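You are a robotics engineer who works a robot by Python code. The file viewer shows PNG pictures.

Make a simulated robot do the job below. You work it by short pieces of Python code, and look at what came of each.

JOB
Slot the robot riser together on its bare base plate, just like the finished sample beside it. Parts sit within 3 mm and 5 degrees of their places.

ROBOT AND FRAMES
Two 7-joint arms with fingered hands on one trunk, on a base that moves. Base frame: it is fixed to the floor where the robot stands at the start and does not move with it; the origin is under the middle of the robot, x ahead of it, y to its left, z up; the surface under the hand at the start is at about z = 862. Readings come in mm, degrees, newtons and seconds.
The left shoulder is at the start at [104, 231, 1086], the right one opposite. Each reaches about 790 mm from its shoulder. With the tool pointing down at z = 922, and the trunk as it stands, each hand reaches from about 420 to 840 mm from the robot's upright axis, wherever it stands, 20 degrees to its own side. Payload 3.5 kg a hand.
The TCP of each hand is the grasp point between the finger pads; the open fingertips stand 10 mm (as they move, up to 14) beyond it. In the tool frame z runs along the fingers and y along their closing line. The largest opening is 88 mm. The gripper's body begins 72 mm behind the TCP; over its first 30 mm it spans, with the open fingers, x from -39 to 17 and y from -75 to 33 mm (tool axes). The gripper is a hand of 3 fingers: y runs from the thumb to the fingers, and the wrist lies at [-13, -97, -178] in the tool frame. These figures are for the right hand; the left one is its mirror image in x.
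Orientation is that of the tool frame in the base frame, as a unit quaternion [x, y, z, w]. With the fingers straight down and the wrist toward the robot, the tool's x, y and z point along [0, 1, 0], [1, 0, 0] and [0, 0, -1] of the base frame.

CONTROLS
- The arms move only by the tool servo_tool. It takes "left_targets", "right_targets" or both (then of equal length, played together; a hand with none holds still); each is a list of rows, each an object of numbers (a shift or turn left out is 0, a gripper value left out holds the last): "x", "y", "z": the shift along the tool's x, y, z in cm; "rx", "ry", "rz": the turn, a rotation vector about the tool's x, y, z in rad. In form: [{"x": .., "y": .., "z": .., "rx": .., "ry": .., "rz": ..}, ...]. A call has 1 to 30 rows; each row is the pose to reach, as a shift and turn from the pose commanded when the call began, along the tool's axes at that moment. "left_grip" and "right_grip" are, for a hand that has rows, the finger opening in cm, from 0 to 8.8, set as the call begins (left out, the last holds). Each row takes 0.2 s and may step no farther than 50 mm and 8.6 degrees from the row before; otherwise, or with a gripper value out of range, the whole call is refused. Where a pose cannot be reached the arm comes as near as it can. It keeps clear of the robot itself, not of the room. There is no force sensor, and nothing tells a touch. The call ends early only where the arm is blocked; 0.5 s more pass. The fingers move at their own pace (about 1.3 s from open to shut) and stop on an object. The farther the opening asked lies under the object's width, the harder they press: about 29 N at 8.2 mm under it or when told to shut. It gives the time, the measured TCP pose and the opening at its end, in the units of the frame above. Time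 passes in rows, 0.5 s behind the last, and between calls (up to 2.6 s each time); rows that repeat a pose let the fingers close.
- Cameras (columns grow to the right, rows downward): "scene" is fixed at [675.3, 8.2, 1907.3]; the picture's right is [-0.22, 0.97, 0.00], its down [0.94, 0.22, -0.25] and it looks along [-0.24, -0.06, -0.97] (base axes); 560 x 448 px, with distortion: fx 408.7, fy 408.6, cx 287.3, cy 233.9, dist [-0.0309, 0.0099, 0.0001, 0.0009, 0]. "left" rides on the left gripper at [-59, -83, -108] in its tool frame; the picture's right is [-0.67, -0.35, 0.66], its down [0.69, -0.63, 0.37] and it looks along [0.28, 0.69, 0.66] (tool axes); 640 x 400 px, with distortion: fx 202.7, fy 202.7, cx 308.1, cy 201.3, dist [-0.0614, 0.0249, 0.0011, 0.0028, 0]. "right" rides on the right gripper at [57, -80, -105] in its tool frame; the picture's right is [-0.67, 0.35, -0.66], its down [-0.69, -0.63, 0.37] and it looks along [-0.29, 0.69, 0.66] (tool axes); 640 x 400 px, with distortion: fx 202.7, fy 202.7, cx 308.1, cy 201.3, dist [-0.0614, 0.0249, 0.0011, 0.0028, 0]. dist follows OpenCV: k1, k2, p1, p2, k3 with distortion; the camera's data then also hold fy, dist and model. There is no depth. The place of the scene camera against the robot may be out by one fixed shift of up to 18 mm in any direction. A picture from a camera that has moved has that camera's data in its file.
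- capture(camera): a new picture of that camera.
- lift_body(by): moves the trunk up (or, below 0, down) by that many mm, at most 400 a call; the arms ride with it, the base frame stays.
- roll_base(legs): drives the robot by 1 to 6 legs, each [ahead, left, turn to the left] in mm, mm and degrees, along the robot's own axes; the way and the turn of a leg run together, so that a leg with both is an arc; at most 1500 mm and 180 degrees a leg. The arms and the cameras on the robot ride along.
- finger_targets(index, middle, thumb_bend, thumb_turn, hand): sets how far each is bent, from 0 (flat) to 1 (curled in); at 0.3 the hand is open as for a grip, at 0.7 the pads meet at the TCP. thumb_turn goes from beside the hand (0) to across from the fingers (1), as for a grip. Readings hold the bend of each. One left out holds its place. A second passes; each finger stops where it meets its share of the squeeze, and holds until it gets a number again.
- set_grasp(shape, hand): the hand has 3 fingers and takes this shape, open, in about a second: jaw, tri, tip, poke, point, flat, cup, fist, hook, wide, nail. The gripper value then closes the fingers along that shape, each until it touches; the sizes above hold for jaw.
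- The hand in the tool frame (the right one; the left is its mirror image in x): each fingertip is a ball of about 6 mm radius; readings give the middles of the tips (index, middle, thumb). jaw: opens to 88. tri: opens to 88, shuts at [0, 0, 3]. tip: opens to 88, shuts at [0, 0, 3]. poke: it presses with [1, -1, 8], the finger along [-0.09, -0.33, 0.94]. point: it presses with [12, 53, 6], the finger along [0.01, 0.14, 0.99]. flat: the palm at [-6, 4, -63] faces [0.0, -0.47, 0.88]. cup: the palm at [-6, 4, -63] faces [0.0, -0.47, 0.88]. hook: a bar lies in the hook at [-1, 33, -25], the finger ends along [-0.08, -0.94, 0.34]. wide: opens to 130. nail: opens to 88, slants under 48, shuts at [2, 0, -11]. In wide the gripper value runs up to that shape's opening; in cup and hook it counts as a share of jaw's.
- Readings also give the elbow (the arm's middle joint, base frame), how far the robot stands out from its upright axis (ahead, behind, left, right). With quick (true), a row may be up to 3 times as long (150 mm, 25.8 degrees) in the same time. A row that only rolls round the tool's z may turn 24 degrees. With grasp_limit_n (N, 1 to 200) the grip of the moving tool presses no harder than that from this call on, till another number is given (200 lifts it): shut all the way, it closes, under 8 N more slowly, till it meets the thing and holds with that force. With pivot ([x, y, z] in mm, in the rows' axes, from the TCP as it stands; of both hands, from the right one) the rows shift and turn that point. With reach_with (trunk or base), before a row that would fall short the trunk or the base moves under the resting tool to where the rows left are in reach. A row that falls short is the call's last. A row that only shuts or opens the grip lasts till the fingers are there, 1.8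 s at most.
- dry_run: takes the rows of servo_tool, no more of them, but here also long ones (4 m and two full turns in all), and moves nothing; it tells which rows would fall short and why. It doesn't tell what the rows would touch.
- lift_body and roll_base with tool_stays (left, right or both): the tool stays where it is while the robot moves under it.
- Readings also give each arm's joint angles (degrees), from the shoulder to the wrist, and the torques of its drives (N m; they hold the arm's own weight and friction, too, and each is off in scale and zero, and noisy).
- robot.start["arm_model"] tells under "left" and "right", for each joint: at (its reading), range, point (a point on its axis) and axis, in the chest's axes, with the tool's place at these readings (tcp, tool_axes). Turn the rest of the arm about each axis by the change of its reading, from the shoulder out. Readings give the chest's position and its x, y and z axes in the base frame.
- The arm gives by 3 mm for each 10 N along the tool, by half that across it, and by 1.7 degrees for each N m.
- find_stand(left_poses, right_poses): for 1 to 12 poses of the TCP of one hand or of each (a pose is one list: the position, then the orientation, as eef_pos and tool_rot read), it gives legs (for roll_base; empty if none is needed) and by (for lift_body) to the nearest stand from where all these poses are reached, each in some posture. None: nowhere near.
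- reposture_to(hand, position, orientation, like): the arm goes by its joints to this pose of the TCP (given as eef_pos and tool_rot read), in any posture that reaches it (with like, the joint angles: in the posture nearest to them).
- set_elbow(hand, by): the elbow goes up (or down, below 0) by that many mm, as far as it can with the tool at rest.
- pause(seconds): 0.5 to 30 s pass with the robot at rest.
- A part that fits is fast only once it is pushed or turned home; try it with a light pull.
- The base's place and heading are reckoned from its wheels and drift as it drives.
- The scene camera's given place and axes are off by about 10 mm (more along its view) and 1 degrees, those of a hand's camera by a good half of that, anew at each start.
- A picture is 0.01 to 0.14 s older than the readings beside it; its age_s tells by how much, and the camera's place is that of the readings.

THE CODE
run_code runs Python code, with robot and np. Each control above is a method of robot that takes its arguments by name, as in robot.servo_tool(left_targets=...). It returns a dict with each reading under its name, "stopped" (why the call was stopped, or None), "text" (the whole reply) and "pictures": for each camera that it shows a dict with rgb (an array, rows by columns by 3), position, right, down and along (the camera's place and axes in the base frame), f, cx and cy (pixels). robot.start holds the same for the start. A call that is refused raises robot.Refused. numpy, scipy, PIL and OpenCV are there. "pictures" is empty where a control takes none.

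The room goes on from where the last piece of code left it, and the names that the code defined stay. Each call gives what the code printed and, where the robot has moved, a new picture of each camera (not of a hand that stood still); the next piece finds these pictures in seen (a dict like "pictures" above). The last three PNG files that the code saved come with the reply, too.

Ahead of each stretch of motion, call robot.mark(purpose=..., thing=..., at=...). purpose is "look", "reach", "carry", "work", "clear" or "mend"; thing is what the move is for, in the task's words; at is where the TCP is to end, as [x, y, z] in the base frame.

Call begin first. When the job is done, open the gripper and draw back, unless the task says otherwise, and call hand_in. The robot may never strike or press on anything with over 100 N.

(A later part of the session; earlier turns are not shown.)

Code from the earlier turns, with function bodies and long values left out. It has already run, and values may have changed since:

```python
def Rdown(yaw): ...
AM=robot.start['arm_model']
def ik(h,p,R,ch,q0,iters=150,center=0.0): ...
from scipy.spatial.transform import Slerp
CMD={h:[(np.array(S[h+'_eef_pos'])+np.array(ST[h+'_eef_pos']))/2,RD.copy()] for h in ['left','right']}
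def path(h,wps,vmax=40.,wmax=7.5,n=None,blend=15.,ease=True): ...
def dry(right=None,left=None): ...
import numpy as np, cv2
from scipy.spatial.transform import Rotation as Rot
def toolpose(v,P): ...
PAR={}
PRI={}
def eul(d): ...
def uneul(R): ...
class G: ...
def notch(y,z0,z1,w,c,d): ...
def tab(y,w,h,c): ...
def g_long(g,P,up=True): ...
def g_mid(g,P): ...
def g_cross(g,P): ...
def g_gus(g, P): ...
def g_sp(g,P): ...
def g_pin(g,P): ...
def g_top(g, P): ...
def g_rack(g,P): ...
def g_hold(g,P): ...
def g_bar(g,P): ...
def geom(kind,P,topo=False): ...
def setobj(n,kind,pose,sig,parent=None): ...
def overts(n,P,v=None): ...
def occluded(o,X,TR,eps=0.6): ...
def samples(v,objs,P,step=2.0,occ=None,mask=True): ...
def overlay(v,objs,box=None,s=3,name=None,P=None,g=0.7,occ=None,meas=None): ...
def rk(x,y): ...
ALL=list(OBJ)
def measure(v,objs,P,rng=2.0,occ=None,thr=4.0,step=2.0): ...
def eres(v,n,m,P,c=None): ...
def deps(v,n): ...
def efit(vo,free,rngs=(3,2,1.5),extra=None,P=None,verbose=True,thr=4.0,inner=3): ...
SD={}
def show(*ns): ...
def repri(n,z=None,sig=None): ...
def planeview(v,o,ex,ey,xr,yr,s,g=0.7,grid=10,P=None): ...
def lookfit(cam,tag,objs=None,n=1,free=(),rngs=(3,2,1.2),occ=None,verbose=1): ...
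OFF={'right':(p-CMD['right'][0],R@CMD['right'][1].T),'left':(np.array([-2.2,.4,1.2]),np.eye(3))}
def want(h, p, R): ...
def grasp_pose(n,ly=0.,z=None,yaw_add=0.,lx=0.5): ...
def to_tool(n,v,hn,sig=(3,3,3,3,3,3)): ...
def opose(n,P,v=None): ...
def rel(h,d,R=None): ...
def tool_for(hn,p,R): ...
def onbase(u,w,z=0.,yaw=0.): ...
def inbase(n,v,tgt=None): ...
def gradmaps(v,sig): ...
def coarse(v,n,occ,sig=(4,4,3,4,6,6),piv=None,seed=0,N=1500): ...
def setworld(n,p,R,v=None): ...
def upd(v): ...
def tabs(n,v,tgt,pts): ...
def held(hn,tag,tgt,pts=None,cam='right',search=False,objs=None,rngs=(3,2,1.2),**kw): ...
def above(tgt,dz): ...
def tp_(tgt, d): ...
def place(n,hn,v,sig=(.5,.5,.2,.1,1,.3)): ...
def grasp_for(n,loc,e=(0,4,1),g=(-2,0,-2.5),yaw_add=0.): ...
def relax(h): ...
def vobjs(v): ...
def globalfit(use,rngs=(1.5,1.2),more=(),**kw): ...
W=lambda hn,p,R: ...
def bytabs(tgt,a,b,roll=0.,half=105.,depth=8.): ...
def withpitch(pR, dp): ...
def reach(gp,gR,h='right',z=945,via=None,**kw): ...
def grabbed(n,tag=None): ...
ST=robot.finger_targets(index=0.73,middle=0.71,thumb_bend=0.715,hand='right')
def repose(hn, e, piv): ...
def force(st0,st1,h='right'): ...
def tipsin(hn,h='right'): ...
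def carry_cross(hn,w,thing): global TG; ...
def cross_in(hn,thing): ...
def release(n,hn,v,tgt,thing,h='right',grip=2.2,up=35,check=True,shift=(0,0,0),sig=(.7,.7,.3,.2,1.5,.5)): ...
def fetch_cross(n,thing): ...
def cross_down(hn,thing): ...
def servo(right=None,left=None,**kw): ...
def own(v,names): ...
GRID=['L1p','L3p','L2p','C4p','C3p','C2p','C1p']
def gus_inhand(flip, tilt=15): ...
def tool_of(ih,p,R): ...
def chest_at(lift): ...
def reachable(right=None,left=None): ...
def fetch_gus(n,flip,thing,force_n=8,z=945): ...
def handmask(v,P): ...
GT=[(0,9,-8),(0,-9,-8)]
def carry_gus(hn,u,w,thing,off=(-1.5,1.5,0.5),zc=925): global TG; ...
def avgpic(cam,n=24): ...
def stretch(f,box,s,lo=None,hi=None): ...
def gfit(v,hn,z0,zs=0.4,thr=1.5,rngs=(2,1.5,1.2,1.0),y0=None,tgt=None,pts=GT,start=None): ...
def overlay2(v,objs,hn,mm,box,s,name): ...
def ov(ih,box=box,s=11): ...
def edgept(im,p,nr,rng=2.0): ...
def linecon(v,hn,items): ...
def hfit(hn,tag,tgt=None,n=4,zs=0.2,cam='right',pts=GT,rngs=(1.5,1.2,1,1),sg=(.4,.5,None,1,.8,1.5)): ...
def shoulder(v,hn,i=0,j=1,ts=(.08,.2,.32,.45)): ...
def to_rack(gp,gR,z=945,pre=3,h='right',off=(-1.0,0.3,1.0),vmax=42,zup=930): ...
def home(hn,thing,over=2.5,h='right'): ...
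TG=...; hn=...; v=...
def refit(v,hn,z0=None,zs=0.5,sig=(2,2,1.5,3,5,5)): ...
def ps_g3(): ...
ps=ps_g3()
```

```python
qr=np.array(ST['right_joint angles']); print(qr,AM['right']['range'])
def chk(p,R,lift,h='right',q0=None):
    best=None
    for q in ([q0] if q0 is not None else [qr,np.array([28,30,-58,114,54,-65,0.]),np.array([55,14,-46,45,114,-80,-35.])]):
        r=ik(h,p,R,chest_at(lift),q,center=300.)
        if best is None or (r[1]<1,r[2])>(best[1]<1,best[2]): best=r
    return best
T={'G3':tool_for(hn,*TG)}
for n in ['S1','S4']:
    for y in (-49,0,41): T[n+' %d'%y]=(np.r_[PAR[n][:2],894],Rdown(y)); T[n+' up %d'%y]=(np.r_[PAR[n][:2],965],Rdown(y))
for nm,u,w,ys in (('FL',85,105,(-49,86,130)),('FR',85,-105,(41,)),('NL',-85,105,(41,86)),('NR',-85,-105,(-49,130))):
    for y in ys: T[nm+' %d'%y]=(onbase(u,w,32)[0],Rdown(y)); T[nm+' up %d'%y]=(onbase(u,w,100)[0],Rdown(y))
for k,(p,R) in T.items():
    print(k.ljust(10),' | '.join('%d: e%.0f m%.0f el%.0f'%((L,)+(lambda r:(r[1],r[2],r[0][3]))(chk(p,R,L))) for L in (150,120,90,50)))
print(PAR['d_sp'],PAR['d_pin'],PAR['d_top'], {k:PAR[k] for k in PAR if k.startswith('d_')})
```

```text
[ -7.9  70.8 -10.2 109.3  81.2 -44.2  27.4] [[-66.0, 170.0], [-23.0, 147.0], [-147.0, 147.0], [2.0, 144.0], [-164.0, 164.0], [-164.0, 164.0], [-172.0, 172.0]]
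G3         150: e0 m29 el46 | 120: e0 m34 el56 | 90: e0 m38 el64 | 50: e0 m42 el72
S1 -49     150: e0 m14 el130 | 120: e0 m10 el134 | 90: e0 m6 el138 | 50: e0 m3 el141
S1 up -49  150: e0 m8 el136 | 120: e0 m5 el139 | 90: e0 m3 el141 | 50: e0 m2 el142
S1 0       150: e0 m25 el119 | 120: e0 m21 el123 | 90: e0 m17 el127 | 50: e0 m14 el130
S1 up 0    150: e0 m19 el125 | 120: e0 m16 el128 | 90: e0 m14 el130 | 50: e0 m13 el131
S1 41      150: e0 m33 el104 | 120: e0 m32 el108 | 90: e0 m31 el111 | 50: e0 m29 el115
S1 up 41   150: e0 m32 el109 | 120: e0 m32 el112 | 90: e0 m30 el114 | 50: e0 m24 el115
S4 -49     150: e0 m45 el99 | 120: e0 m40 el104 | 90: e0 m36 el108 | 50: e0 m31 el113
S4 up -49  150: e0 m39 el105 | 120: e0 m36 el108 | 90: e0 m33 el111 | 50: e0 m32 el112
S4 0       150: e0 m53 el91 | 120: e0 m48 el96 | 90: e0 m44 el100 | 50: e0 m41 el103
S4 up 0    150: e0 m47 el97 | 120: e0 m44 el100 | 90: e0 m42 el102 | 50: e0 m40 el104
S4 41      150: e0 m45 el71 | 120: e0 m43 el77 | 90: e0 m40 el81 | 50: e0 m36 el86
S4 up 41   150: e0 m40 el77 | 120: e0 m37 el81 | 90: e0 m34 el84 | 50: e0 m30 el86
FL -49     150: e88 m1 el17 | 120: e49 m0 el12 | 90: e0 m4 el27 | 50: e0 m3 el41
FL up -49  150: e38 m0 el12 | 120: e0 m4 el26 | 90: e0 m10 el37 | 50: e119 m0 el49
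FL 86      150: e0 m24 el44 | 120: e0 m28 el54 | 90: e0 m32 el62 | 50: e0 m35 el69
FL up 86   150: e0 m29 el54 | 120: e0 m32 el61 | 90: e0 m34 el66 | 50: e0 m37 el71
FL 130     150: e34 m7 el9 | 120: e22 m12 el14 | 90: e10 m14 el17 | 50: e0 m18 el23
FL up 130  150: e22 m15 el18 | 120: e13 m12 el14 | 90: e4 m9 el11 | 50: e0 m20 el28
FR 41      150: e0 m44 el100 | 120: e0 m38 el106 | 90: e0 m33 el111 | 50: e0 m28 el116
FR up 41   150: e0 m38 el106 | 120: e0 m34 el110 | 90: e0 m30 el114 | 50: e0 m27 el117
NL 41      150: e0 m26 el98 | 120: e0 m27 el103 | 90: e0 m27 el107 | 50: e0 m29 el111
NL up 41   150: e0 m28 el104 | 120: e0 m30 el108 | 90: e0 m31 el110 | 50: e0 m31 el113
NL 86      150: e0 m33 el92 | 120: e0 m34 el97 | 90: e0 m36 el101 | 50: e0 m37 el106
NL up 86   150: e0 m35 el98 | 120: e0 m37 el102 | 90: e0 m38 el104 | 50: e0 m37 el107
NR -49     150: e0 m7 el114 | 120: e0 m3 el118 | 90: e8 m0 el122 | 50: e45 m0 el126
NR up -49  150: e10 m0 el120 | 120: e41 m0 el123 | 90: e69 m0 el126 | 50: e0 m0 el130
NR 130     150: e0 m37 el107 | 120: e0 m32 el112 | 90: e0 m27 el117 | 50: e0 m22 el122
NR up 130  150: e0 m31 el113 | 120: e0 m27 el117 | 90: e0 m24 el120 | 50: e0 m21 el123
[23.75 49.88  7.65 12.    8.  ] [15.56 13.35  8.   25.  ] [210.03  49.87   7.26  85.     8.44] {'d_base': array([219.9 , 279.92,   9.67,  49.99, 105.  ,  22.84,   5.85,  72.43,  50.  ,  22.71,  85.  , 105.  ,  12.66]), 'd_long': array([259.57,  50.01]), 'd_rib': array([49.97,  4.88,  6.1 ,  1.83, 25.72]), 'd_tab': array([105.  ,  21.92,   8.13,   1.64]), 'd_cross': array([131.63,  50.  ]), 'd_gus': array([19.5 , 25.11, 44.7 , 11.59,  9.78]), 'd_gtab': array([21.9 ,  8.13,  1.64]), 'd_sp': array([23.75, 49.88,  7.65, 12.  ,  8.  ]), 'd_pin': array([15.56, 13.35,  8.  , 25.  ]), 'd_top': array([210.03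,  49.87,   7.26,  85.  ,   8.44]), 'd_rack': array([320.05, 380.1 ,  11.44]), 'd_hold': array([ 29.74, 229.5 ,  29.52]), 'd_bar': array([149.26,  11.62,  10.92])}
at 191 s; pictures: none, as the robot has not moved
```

```python
T={'T1':(np.array([746,-88.5,859]),Rdown(-3)),'T1up':(np.array([720,-80,950]),Rdown(10)),'T1pl':(onbase(0,-105,57)[0],Rdown(85.5))}
for n in ['P1','P4']:
    for y in (-20,0,41): T[n+' %d'%y]=(np.r_[PAR[n][:2],888],Rdown(y))
for nm,u,w,ys in (('FL',85,105,(20,41,86)),('FR',85,-105,(0,41,)),('NL',-85,105,(41,86)),('NR',-85,-105,(41,86,120))):
    for y in ys: T[nm+' %d'%y]=(onbase(u,w,65)[0],Rdown(y)); T[nm+' up %d'%y]=(onbase(u,w,105)[0],Rdown(y))
for k,(p,R) in T.items():
    print(k.ljust(10),' | '.join('%d: e%.0f m%.0f el%.0f'%((L,)+(lambda r:(r[1],r[2],r[0][3]))(chk(p,R,L))) for L in (80,60,40,20)))
ql=np.array(ST['left_joint angles']); print(ql)
for k,(p,R) in {'idle':CMD['left'],'T2':(np.array([711,244.5,859]),Rdown(-78)),'T2pl':(onbase(0,105,57)[0],Rdown(-94.5))}.items():
    print(k.ljust(10),' | '.join('%d: e%.0f m%.0f el%.0f'%((L,)+(lambda r:(r[1],r[2],r[0][3]))(chk(p,R,L,'left',ql))) for L in (80,60,40,20,0)))
```

```text
T1         80: e8 m4 el6 | 60: e0 m19 el21 | 40: e0 m32 el34 | 20: e0 m40 el42
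T1up       80: e0 m44 el46 | 60: e0 m49 el51 | 40: e0 m52 el55 | 20: e0 m54 el57
T1pl       80: e0 m26 el118 | 60: e0 m23 el121 | 40: e0 m21 el123 | 20: e0 m20 el124
P1 -20     80: e0 m62 el81 | 60: e0 m60 el84 | 40: e0 m57 el87 | 20: e0 m54 el90
P1 0       80: e0 m62 el82 | 60: e0 m58 el86 | 40: e0 m56 el88 | 20: e0 m53 el91
P1 41      80: e0 m68 el71 | 60: e0 m69 el75 | 40: e0 m66 el78 | 20: e0 m63 el81
P4 -20     80: e0 m63 el81 | 60: e0 m59 el85 | 40: e0 m56 el88 | 20: e0 m54 el90
P4 0       80: e0 m65 el79 | 60: e0 m62 el82 | 40: e0 m59 el85 | 20: e0 m57 el87
P4 41      80: e0 m57 el59 | 60: e0 m57 el63 | 40: e0 m55 el67 | 20: e0 m53 el70
FL 20      80: e0 m30 el80 | 60: e0 m32 el83 | 40: e0 m33 el85 | 20: e0 m35 el86
FL up 20   80: e0 m32 el82 | 60: e0 m34 el83 | 40: e0 m35 el85 | 20: e0 m37 el86
FL 41      80: e0 m35 el81 | 60: e0 m37 el84 | 40: e0 m38 el86 | 20: e0 m39 el88
FL up 41   80: e0 m37 el83 | 60: e0 m38 el85 | 40: e0 m39 el86 | 20: e0 m41 el87
FL 86      80: e0 m34 el66 | 60: e0 m36 el69 | 40: e0 m37 el72 | 20: e0 m38 el74
FL up 86   80: e0 m35 el67 | 60: e0 m37 el70 | 40: e0 m38 el72 | 20: e0 m39 el73
FR 0       80: e0 m28 el116 | 60: e0 m26 el118 | 40: e0 m24 el120 | 20: e0 m22 el122
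FR up 0    80: e0 m27 el117 | 60: e0 m25 el119 | 40: e0 m24 el120 | 20: e0 m23 el121
FR 41      80: e0 m30 el114 | 60: e0 m28 el116 | 40: e0 m26 el118 | 20: e0 m24 el120
FR up 41   80: e0 m29 el115 | 60: e0 m27 el117 | 40: e0 m26 el118 | 20: e0 m25 el119
NL 41      80: e0 m30 el110 | 60: e0 m31 el111 | 40: e0 m31 el113 | 20: e0 m30 el114
NL up 41   80: e0 m32 el111 | 60: e0 m32 el112 | 40: e0 m31 el113 | 20: e0 m31 el113
NL 86      80: e0 m37 el104 | 60: e0 m38 el106 | 40: e0 m36 el108 | 20: e0 m35 el109
NL up 86   80: e0 m39 el105 | 60: e0 m37 el107 | 40: e0 m36 el108 | 20: e0 m36 el108
NR 41      80: e8 m0 el144 | 60: e23 m0 el144 | 40: e33 m0 el144 | 20: e41 m0 el144
NR up 41   80: e19 m0 el144 | 60: e28 m0 el144 | 40: e33 m0 el144 | 20: e35 m0 el144
NR 86      80: e0 m8 el136 | 60: e0 m6 el138 | 40: e0 m5 el139 | 20: e0 m3 el141
NR up 86   80: e0 m7 el137 | 60: e0 m6 el138 | 40: e0 m5 el139 | 20: e0 m4 el140
NR 120     80: e0 m20 el124 | 60: e0 m18 el126 | 40: e0 m16 el128 | 20: e0 m15 el129
NR up 120  80: e0 m19 el125 | 60: e0 m18 el126 | 40: e0 m16 el128 | 20: e0 m16 el128
[ 61.   81.4 -67.9  98.7 139.4 -62.1 -41.4]
idle       80: e0 m16 el107 | 60: e0 m14 el107 | 40: e0 m12 el107 | 20: e0 m11 el106 | 0: e0 m9 el105
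T2         80: e41 m17 el19 | 60: e33 m17 el19 | 40: e26 m17 el19 | 20: e19 m17 el19 | 0: e13 m17 el19
T2pl       80: e0 m30 el114 | 60: e0 m28 el116 | 40: e0 m26 el118 | 20: e0 m24 el120 | 0: e0 m23 el121
at 191 s; pictures: none, as the robot has not moved
```

```python
print({k:v_ for k,v_ in ST.items() if k not in('pictures','text') and not k.startswith(('left','right'))})
robot.mark(purpose='carry',thing='gusset to far left slot',at=tool_for(hn,*TG)[0].tolist())
r=robot.lift_body(by=-160,tool_stays='both'); print(r['text'][:1500])
```

```text
{'stopped': None, 'clock': 190.7, 'trunk travel left (down, up)': [-350.0, 105.0], 'robot x, y, heading': [3.6, 1.6, -0.1], 'stands out': [488.0, 230.0, 573.0, 594.0], 'chest position': [-19.2, 0.2, 1276.7], 'chest axes': [[0.9995, -0.0001, -0.0317], [0.0001, 1.0, 0.0002], [0.0317, -0.0002, 0.9995]]}
clock: 193.8
left_eef_pos: [447.3, 289.0, 1052.4]
left_tool_rot: [0.991, 0.131, 0.002, -0.001]
left_opening: 87.7
left_shape: jaw
left_bend: [0.3, 0.3, 0.3, 0.97]
left_fingertips: [[-4.6, 49.3, 1.6], [9.2, 50.0, 3.1], [0.0, -50.4, 0.5]]
left_joint angles: [82.5, 98.2, -57.9, 107.6, 155.9, -81.9, -23.1]
left_joint torques: [8.21, 5.61, 6.4, -1.04, 0.17, 0.38, -0.04]
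left_elbow: [175.8, 514.4, 1195.3]
right_eef_pos: [382.8, -387.4, 933.6]
right_tool_rot: [0.66, 0.74, 0.094, -0.087]
right_opening: 1.4
right_shape: jaw
right_bend: [0.7, 0.7, 0.65, 1.0]
right_fingertips: [[4.3, 1.8, 2.6], [-10.0, 5.1, 3.1], [0.6, -10.0, 2.4]]
right_joint angles: [-33.5, 82.7, 41.4, 126.2, 105.6, -57.5, 35.7]
right_joint torques: [1.79, 7.58, 6.03, 0.11, 0.02, 0.48, 0.05]
right_elbow: [14.2, -539.7, 1101.8]
trunk travel left (down, up): [-190.0, 265.0]
robot x, y, heading: [3.6, 1.6, -0.1]
stands out: [489.0, 230.0, 585.0, 600.0]
chest position: [28.8, 0.1, 1110.4]
chest axes: [[0.9823, 0.0, -0.1873], [0.0, 1.0, 0.0003], [0.1873, -0.0003, 0.9823]]
at 194 s; pictures: scene
```

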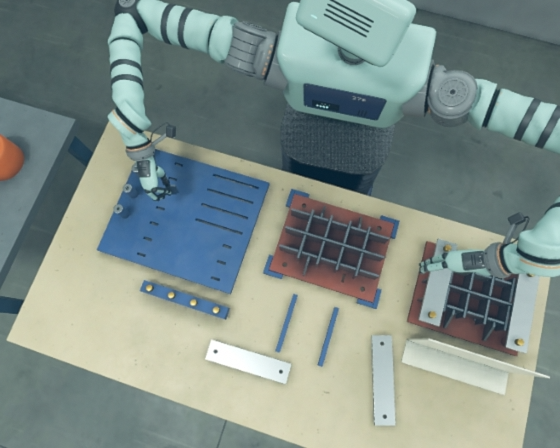

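```python
ST=r
dry([CMD['right']]); print(CMD['right'][0]+CMD['right'][1]@np.array(ST['right_fingertips'][0]))
ps=ps_g3()
if reachable(ps+[W(hn,*tp_(TG,[0,0,-3,0,0,0]))]):
    servo(right=ps)
    v=hfit(hn,'G3 hover',n=8,rngs=(2.5,2,1.2,1),sg=(.8,.8,None,1.5,2,2.5))
    overlay2(v,v['objs'],hn,v['mm'],(255,188,330,268),11,'a.png');print(ST['right_fingertips'],ST['right_bend'],PAR['v%d'%v['id']])
```

```text
every row is in reach
right fingertips at the last pose, as now bent (base frame): [[385.0, -383.0, 931.0], [389.0, -396.0, 927.0], [373.0, -388.0, 930.0]]
[ 385.7  -383.63  931.31]
right pos [499.8 101.7 894.5] yaw 75.8 err [0.92 0.08 1.39] [-0.03 -0.03 -0.46] open 0.2 q [77.4, 17.9, -47.8, 73.0, 109.1, -87.5, 14.6]
 view 121 fit 174/201 mad 0.24 in hand [ -3.45  -1.34 -19.19 -17.14   2.69   8.74] off [0.49 0.33 1.11]
 vs target [-0.57 -5.96 15.57 -0.89  2.61 -1.1 ] pts [[-0.76, -6.08, 7.44], [-1.11, -6.07, 7.72]]
 tips in part [[6.0, -0.8, 15.5], [6.8, -13.7, 12.5], [-5.5, -3.1, 17.3]]
[[3.4, 2.6, 4.4], [-9.6, 5.3, 3.5], [0.1, -8.4, 1.5]] [0.69, 0.7, 0.67, 1.0] [ 0.39  0.35  0.21 -0.1   0.01  0.05]
at 198 s; pictures: scene, right, a.png
```

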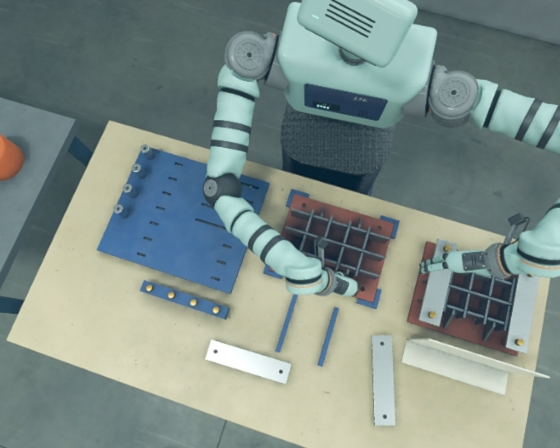

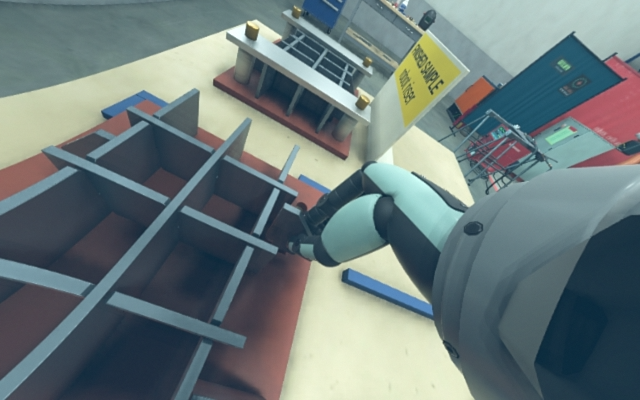

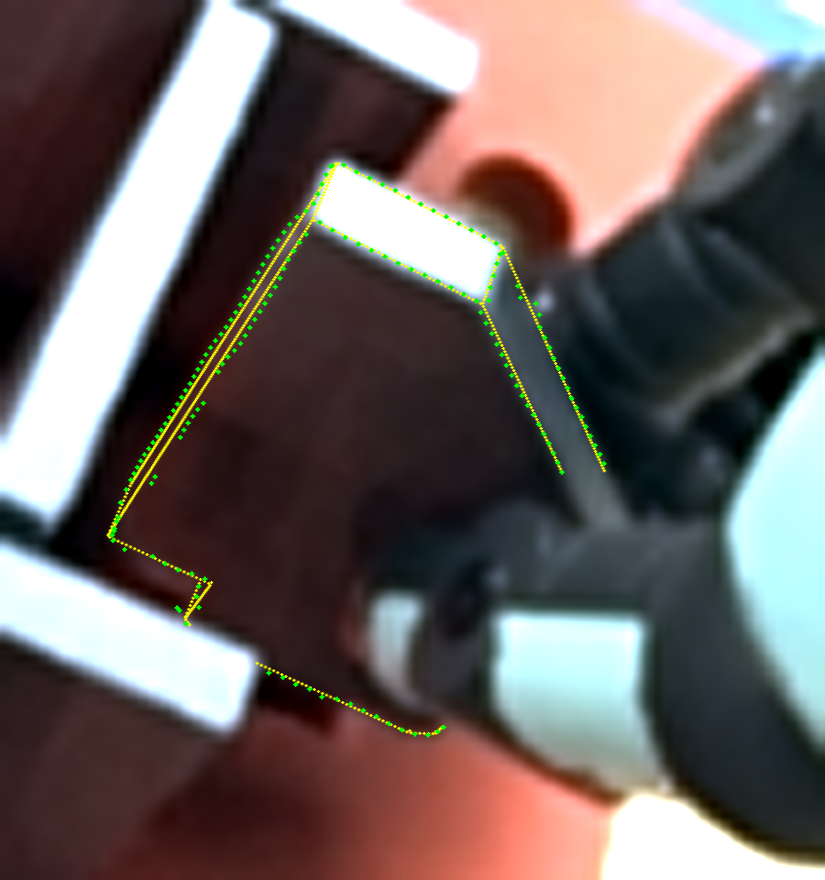

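```python
servo(right=[W(hn,*tp_(TG,[-0.1,-2.6,12,0,0.5,0])),W(hn,*tp_(TG,[-0.1,-0.8,9.6,0,.5,0]))])
v=hfit(hn,'G3 low',n=8,rngs=(2,1.5,1.2,1),sg=(.6,.6,None,1,1.5,2))
overlay2(v,v['objs'],hn,v['mm'],(255,188,330,268),11,'a.png');print(ST['right_fingertips'],ST['right_bend'])
```

```text
right pos [494.  101.2 887.3] yaw 77.3 err [ 0.06 -0.68  0.11] [ 0.03 -0.3  -0.16] open 0.1 q [75.3, 17.9, -46.9, 73.7, 109.5, -86.5, 11.9]
 view 122 fit 90/108 mad 0.11 in hand [ -3.09  -1.34 -19.14 -17.27   2.16   8.55] off [0.   0.38 0.28]
 vs target [ 0.24 -0.44  8.8  -0.27  0.03  0.08] pts [[0.22, -0.48, 0.76], [0.24, -0.47, 0.84]]
 tips in part [[5.8, -0.7, 15.4], [6.6, -13.6, 12.4], [-5.7, -3.1, 17.3]]
[[3.4, 2.6, 4.4], [-9.6, 5.3, 3.5], [0.1, -8.4, 1.5]] [0.69, 0.7, 0.67, 1.0]
at 199 s; pictures: scene, right, a.png
```

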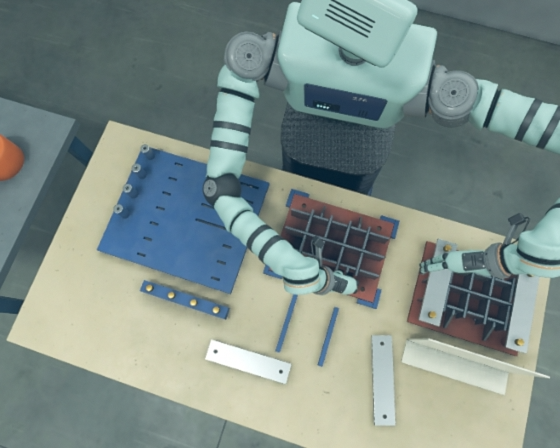

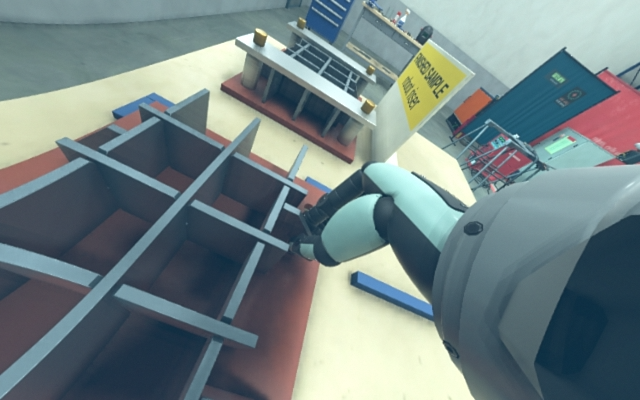

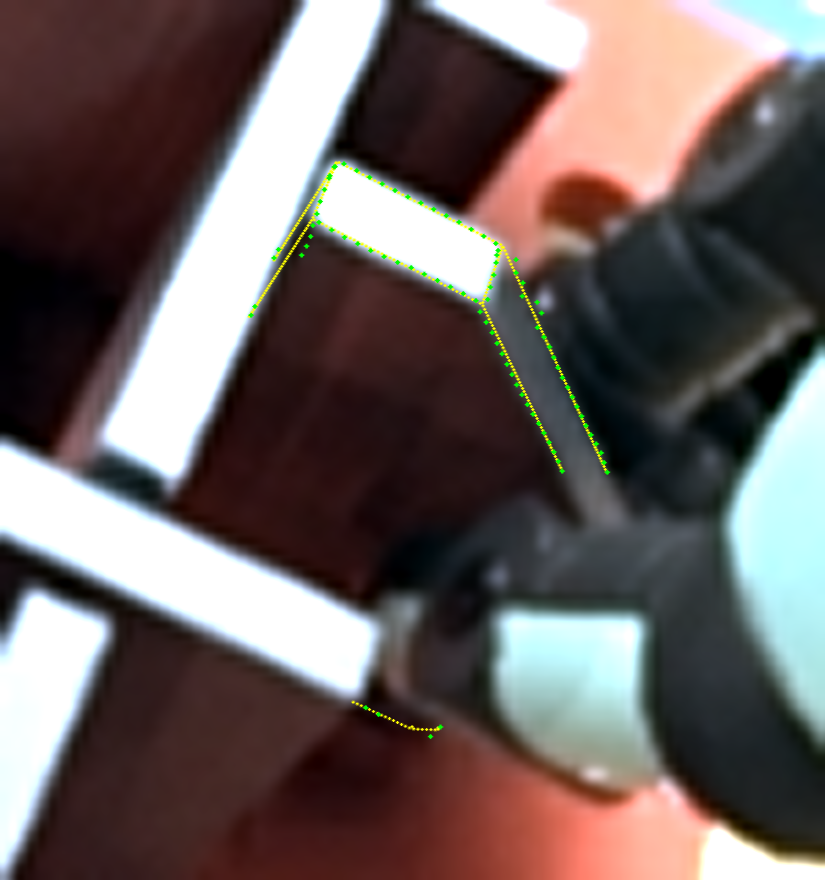

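```python
st0=dict(ST)
servo(right=[rel('right',[0,0,-1.5]),rel('right',[0,0,-4.8])])
print(force(st0,ST))
v=hfit(hn,'G3 enter',n=6,zs=.6,sg=(.7,.7,None,1,1.5,1.5))
overlay2(v,v['objs'],hn,v['mm'],(255,188,330,268),11,'a.png')
```

```text
right pos [494.6 101.9 882.9] yaw 77.3 err [0.66 0.02 0.51] [ 0.03 -0.3  -0.16] open 0.1 q [74.9, 17.6, -47.0, 73.5, 109.1, -86.1, 11.5]
(array([ 0.15,  0.37, -0.45]), array([-0.24,  0.13,  0.1 ,  0.28, -0.01,  0.04, -0.04]))
 view 123 fit 70/71 mad 0.11 in hand [ -2.92  -1.17 -18.95 -17.44   1.73   8.46] off [-0.5   0.94  0.72]
 vs target [ 0.94  0.21  4.67 -0.36 -0.38 -0.03] pts [[1.0, 0.16, -3.38], [0.99, 0.16, -3.27]]
 tips in part [[5.7, -0.8, 15.2], [6.5, -13.7, 12.1], [-5.8, -3.3, 17.1]]
at 200 s; pictures: scene, right, a.png
```

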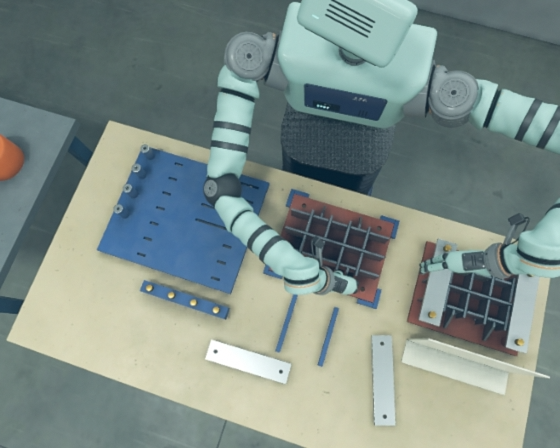

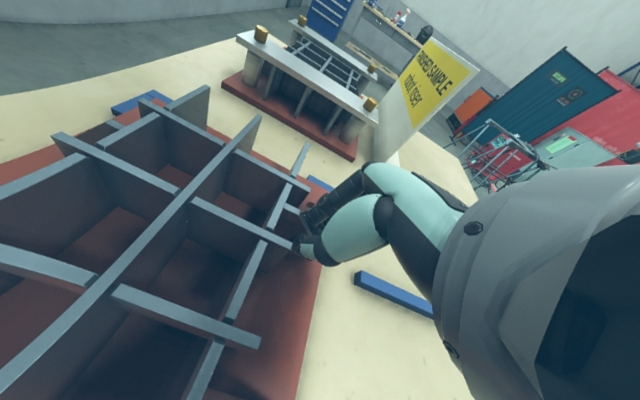

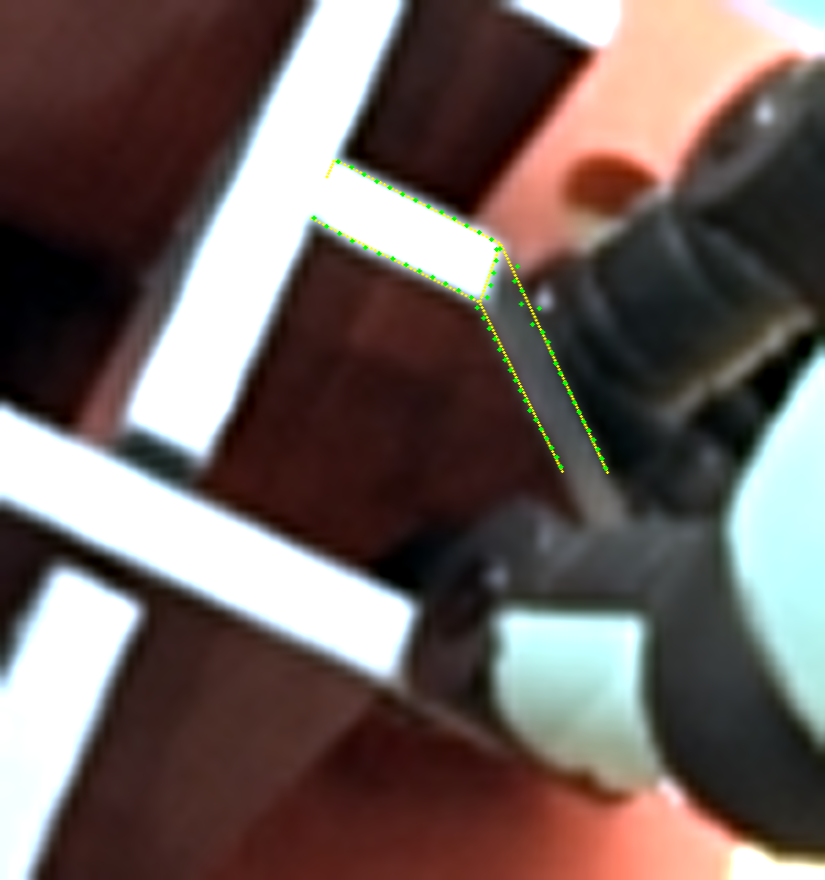

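```python
v=home(hn,'press gusset home in its slot',over=2.8)
e=inbase(hn,v,TG)
if abs(e[2])<1.3:
    v=release('G3',hn,v,TG,'gusset in far left slot',grip=1.6,up=38,sig=(.7,.7,1.5,1,1.5,1.5))
    overlay(v,['G3p','G4p','C3p','C4p'],(170,160,380,400),4,'a.png',occ=ALL)
```

```text
right pos [494.  101.7 878.9] yaw 77.3 err [ 0.06 -0.18  3.99] [ 0.03 -0.3  -0.16] open 0.1 q [74.4, 17.4, -47.1, 73.2, 108.7, -85.7, 10.8]
[-0.71  1.16 -5.93]
 view 124 fit 71/72 mad 0.11 in hand [ -2.58  -1.26 -18.38 -17.56   1.45   8.65] off [-0.42  0.53  3.65]
 vs target [ 0.87 -0.23  0.64 -0.57 -0.8   0.14] pts [[0.96, -0.31, -7.45], [1.0, -0.31, -7.27]]
 tips in part [[5.5, -0.6, 14.6], [6.2, -13.5, 11.5], [-6.0, -3.0, 16.6]]
201.7 [[4.8, 15.7, 3.8], [-10.5, 14.0, 2.3], [-0.2, -16.0, 2.4]]
 tool [493.15 103.02 913.13] yaw 77.38 dv [ 0.16  0.49 -0.37 -0.09  0.13  0.05] | tool-cmd [-0.79  1.14  0.22] [-0.21 -0.23 -0.04]
 placed G3p [ 0.51 -0.33 -0.09  0.11 -0.14  0.35] fit (75, 87, np.float64(0.11))
at 202 s; pictures: scene, right, a.png
```

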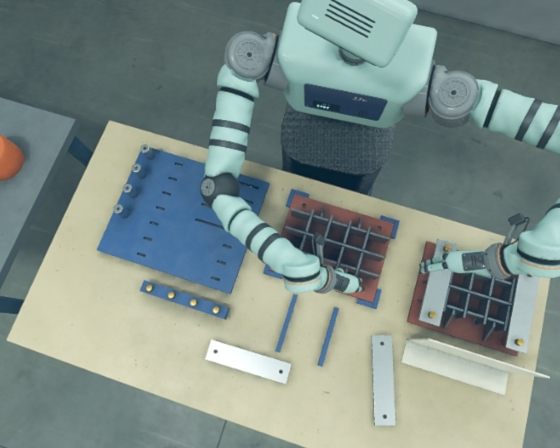

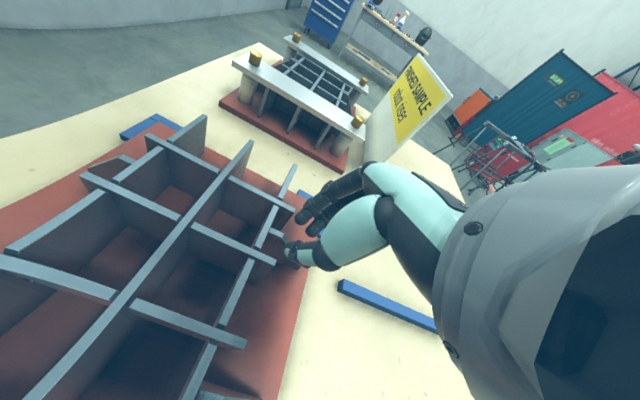

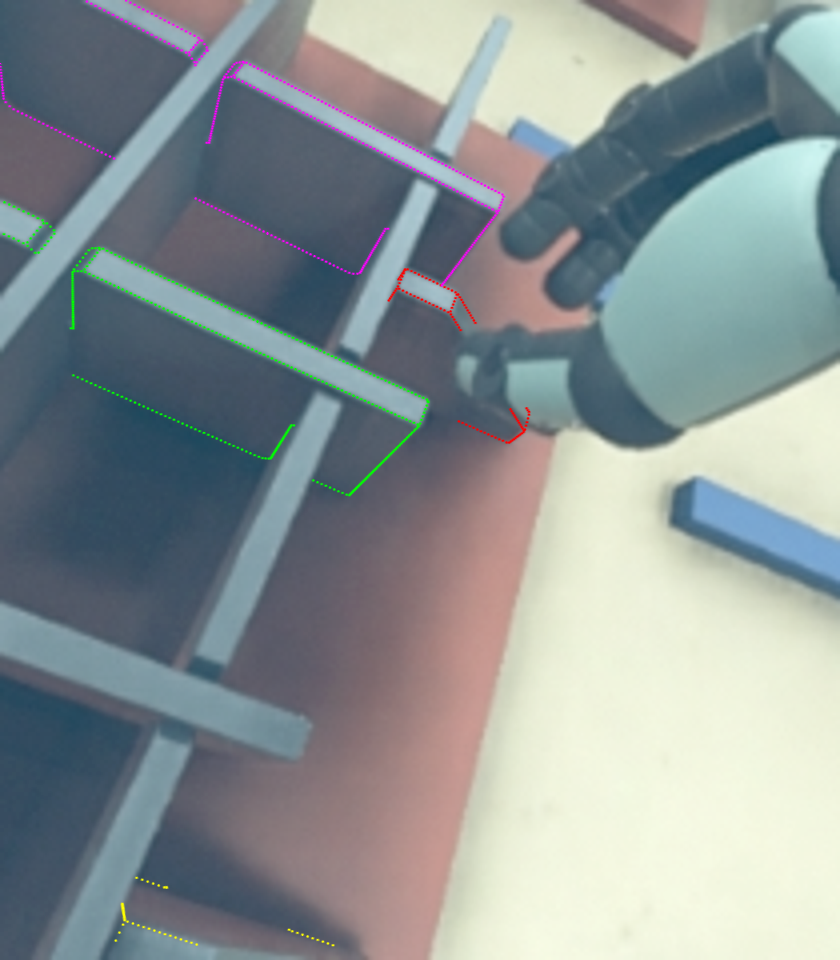

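```python
GRID.append('G3p')
def fetch_cyl(n,yaw,thing,zg,opening,force_n,g=(-1.5,-1.2),z=945,off=(-0.8,0.3,0.3),via=None,pre=4,close=0.0,nclose=4):
    gR=Rdown(yaw); gp=opose(n,PAR)[0]+[0,0,zg]-gR@np.array([g[0],g[1],0]); h='right'
    OFF[h]=(np.array(off),np.eye(3)); c=CMD[h][0]; d=gp-c; d[2]=0; d/=np.linalg.norm(d); zup=z-13
    w=[rel(h,[0,0,zup-c[2]])] if c[2]<zup-3 else []
    w+=[rel(h,d*25+[0,0,max(0,z-c[2])])]+(via or [])+[want(h,np.r_[gp[:2]-d[:2]*15,z],gR),want(h,gp+[0,0,min(32,z-gp[2]-10)],gR),want(h,gp+[0,0,pre],gR)]
    ps=path(h,w,vmax=42,blend=12); print(len(ps))
    if not reachable(ps): return None
    robot.mark(purpose='reach',thing=thing,at=gp.tolist())
    servo(right=ps,right_grip=opening)
    v=lookfit('right','pregrasp '+n); e=toolpose(v,PAR)[0]-gp; print(' pregrasp error',e)
    if np.abs(e[:2]).max()>4: print('CHECK'); return v
    servo(right=[want('right',gp,gR)]*nclose,right_grip=close,grasp_limit_n=force_n,quiet=True)
    print(ST['clock'],ST['right_opening'],ST['right_fingertips'],ST['right_bend'])
    v=grabbed(n); tipsin('h'+n); return v
v=fetch_cyl('S4',55,'spacer for far left hole',34,3.8,10)
overlay(v,['hS4','S3'],(220,170,380,300),6,'a.png',occ=ALL+['hS4'])
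```

```text
17
right pos [ 450.1 -507.3  898.6] yaw 55.1 err [-2.49  0.39 -1.05] [-0.04  0.25  0.09] open 37.0 q [15.0, 77.5, 7.4, 80.1, 137.4, -97.0, -32.6]
view 126 right pregrasp S4 mad 0.20 
 tool [ 450.96 -507.2   898.9 ] yaw 54.89 dv [ 0.57  0.27  0.22  0.07  0.03 -0.12] | tool-cmd [-1.62  0.49 -0.74] [ 0.05  0.23 -0.11]
 pregrasp error [-0.82  0.19  2.96]
207.6 17.6 [[5.2, 13.8, 2.9], [-8.9, 13.3, 3.5], [-0.5, -17.0, 1.6]] [0.63, 0.63, 0.6, 1.0]
view 127 right grasped S4 mad 0.19 
 tool [ 452.13 -507.37  896.  ] yaw 54.89 dv [-0.57  0.35  0.58  0.01  0.05 -0.11] | tool-cmd [-1.28  0.51 -0.69] [ 0.21  0.05 -0.22]
 moved [-0.3  -0.31  0.34 -0.33 -0.31 -0.  ]
 in hand [ -1.97  -1.13 -33.71  -0.53  -0.1  -54.89]
 tips in part [[4.0, 16.3, 31.0], [15.2, 7.7, 30.3], [-9.1, -12.2, 32.0]]
at 208 s; pictures: scene, right, a.png
```

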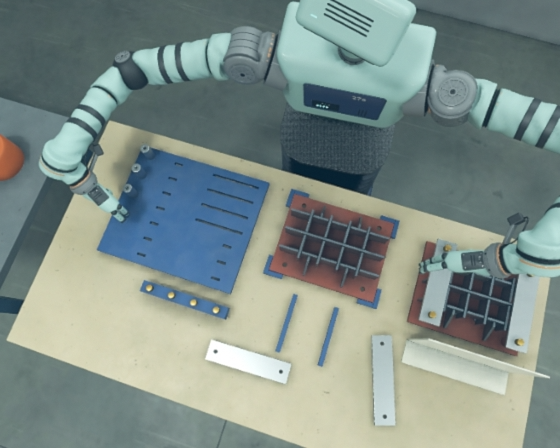

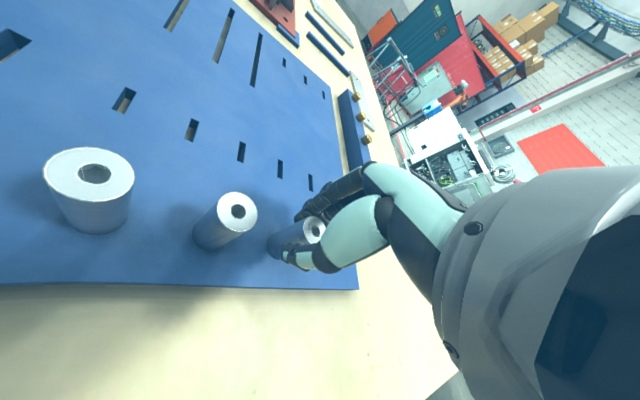

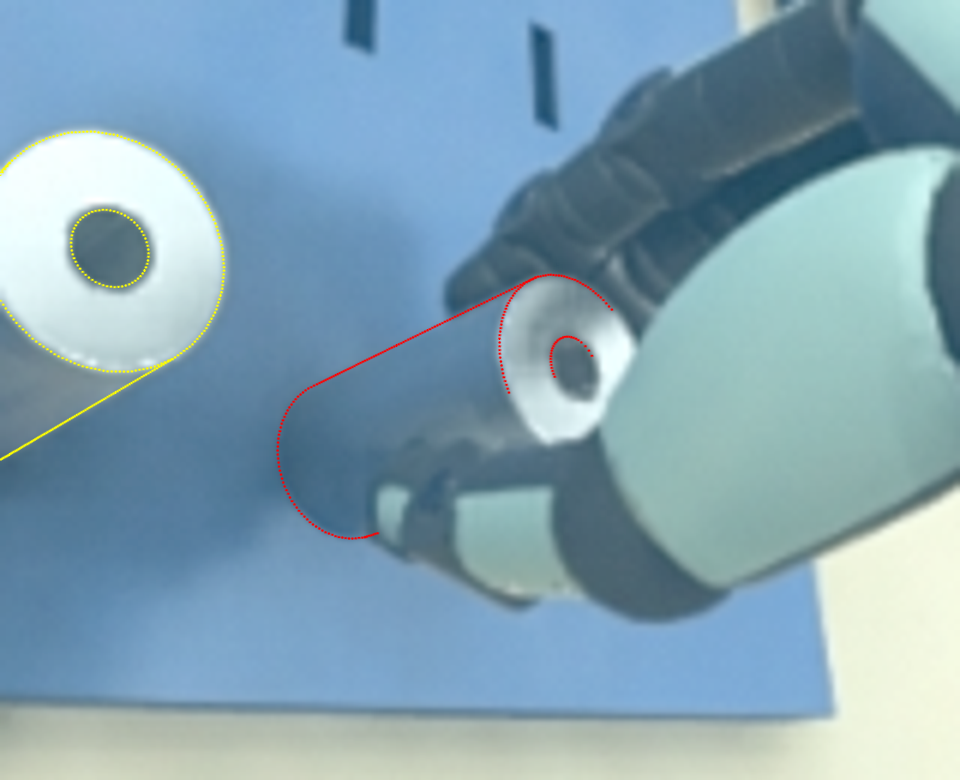

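```python
def axis_only(hn):
    d=PAR[hn]; a=eul(d[3:])@[0,0,1]; k=np.cross([0,0,1],a); R=Rot.from_rotvec(k/max(np.linalg.norm(k),1e-9)*np.arcsin(min(1,np.linalg.norm(k)))).as_matrix()
    PAR[hn]=np.r_[d[:3],uneul(R)]; PAR[hn][5]=0
hn='hS4'; axis_only(hn); PAR[hn][2]=-34.0; print(PAR[hn])
SPT=[(0,0,-8),(0,0,0)]
TG=onbase(85,105,0,109)
robot.mark(purpose='carry',thing='spacer to far left hole',at=tool_for(hn,*TG)[0].tolist())
c=CMD['right']
ps1=[rel('right',[0,0,3])]+path('right',[rel('right',[0,0,20]),(c[0]+[5,45,50],Rdown(59))],vmax=30,blend=8)
if reachable(ps1):
    servo(right=ps1)
    v=hfit(hn,'S4 lifted',n=6,zs=.3,rngs=(2.5,2,1.2,1),sg=(1.5,1.5,None,3,3,.01),pts=SPT)
    overlay2(v,v['objs'],hn,v['mm'],(250,200,335,275),10,'a.png'); print(ST['right_fingertips'])
```

```text
[ -1.97  -1.13 -34.    -0.39   0.38   0.  ]
right pos [ 458.2 -462.3  945.9] yaw 58.6 err [-0.21  0.58 -0.79] [ 0.08 -0.14 -0.43] open 15.8 q [19.0, 80.8, 6.4, 87.6, 140.5, -98.5, -24.8]
 view 128 fit 116/120 mad 0.09 in hand [ -0.36  -0.88 -33.94   0.01  -0.07   0.  ] off [-0.83  1.06 -0.66]
 vs target [-585.    199.57   52.08   -0.01   -0.09  -45.93] pts [[-584.99, 199.56, 44.08], [-585.0, 199.57, 52.08]]
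 tips in part [[13.8, 6.6, 30.8], [11.6, -7.9, 31.5], [-16.2, 0.9, 31.1]]
[[5.7, 13.4, 3.1], [-8.8, 11.2, 2.4], [0.0, -16.6, 2.9]]
at 209 s; pictures: scene, right, a.png
```

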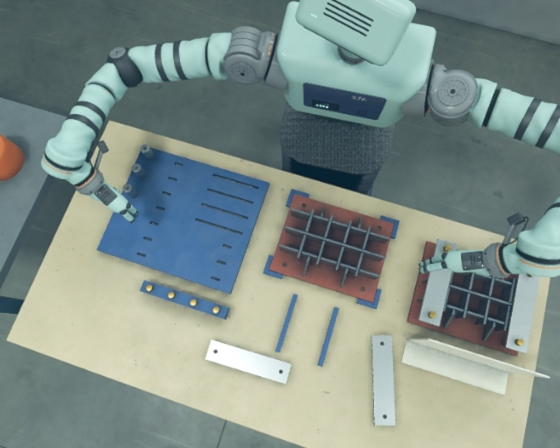

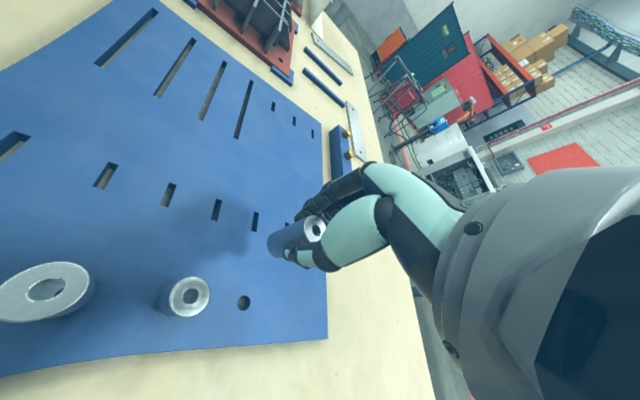

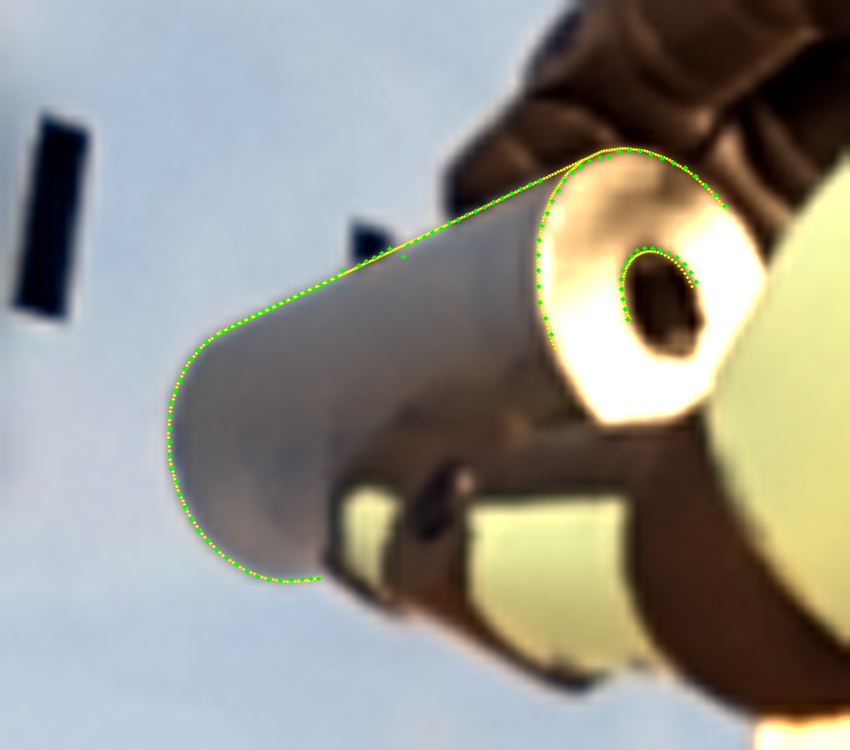

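```python
OFF['right']=(np.array([0.0,0.5,0.5]),np.eye(3))
def carry_cyl(hn,TG,zh=12,zc=64,via=(),vmax=42):
    return path('right',list(via)+[W(hn,*tp_(TG,[0,0,zc,0,0,0])),W(hn,*tp_(TG,[0,0,zh+18,0,0,0])),W(hn,*tp_(TG,[0,0,zh,0,0,0]))],vmax=vmax,blend=12)
ps=carry_cyl(hn,TG,via=[(np.array([490,-150,960.]),Rdown(80))])
if reachable(ps+[W(hn,*tp_(TG,[0,0,-3,0,0,0]))]):
    servo(right=ps)
    v=hfit(hn,'S4 hover',n=6,zs=.15,rngs=(2.5,2,1.2,1),sg=(1,1,None,2,2,.01),pts=SPT)
    overlay2(v,v['objs'],hn,v['mm'],(250,200,335,275),10,'a.png'); print(ST['right_fingertips'],PAR['v%d'%v['id']])
```

```text
right pos [505.1 151.9 905.9] yaw 104.4 err [ 0.7  -1.49  0.46] [ 0.2  -0.08 -0.09] open 16.5 q [84.1, 7.0, -45.4, 59.5, 111.0, -92.4, -17.9]
 view 129 fit 132/132 mad 0.16 in hand [ -1.31   1.24 -33.95   0.61   0.81  -0.  ] off [ 0.27 -0.1   0.46]
 vs target [-1.53  1.97 11.94  0.52  0.79 -0.08] pts [[-1.64, 2.04, 3.94], [-1.53, 1.97, 11.94]]
 tips in part [[14.2, 4.4, 30.7], [13.0, -11.3, 31.2], [-14.9, -1.3, 31.5]]
[[5.3, 13.3, 3.4], [-10.4, 12.1, 3.1], [-0.4, -15.8, 2.3]] [-0.15  1.2   0.06 -0.09  0.03 -0.01]
at 214 s; pictures: scene, right, a.png
```

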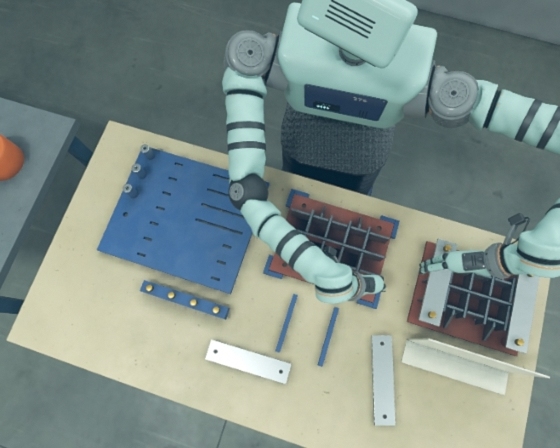

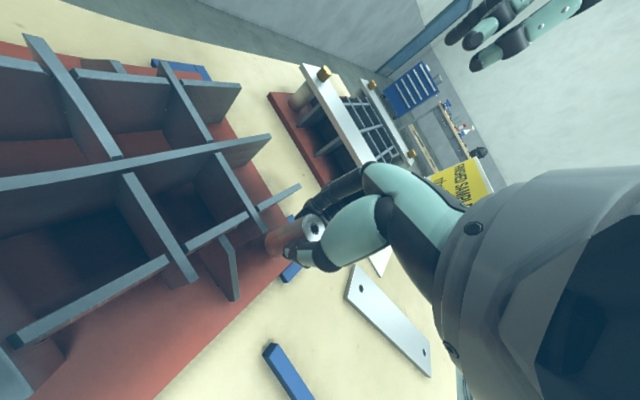

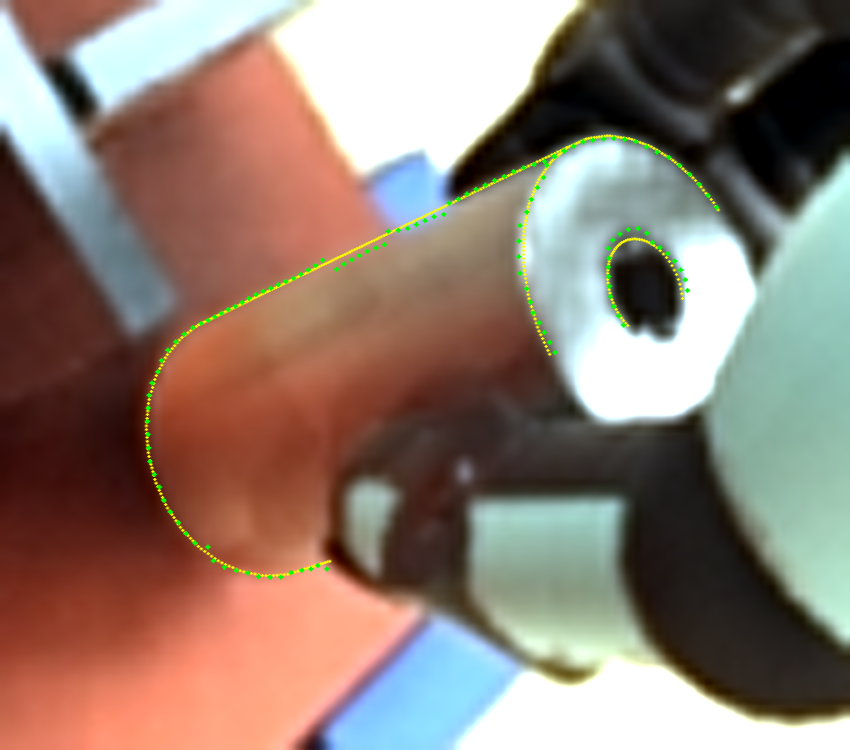

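```python
servo(right=[W(hn,*tp_(TG,[0,0,10.8,0,0,0])),W(hn,*tp_(TG,[0,0,9.0,0,0,0]))])
v=hfit(hn,'S4 low',n=6,zs=.15,rngs=(2.5,2,1.2,1),sg=(1,1,None,2,2,.01),pts=SPT)
overlay2(v,v['objs'],hn,v['mm'],(250,200,335,275),10,'a.png'); print(ST['right_fingertips'],PAR['v%d'%v['id']])
```

```text
right pos [505.6 155.1 904.1] yaw 104.4 err [-0.14  0.27  1.58] [-0.2  -0.06 -0.17] open 16.5 q [83.8, 6.7, -45.2, 59.1, 110.5, -91.7, -18.9]
 view 130 fit 128/131 mad 0.17 in hand [ -1.44   1.26 -33.94   0.59   0.99  -0.  ] off [0.49 0.59 1.86]
 vs target [ 0.29 -0.31 10.41  0.08  0.5  -0.03] pts [[0.22, -0.3, 2.41], [0.29, -0.31, 10.41]]
 tips in part [[14.2, 4.4, 30.8], [13.0, -11.3, 31.2], [-14.9, -1.3, 31.4]]
[[5.3, 13.3, 3.4], [-10.4, 12.1, 3.1], [-0.4, -15.8, 2.3]] [ 0.9   0.2   0.38 -0.   -0.    0.01]
at 215 s; pictures: scene, a.png
```

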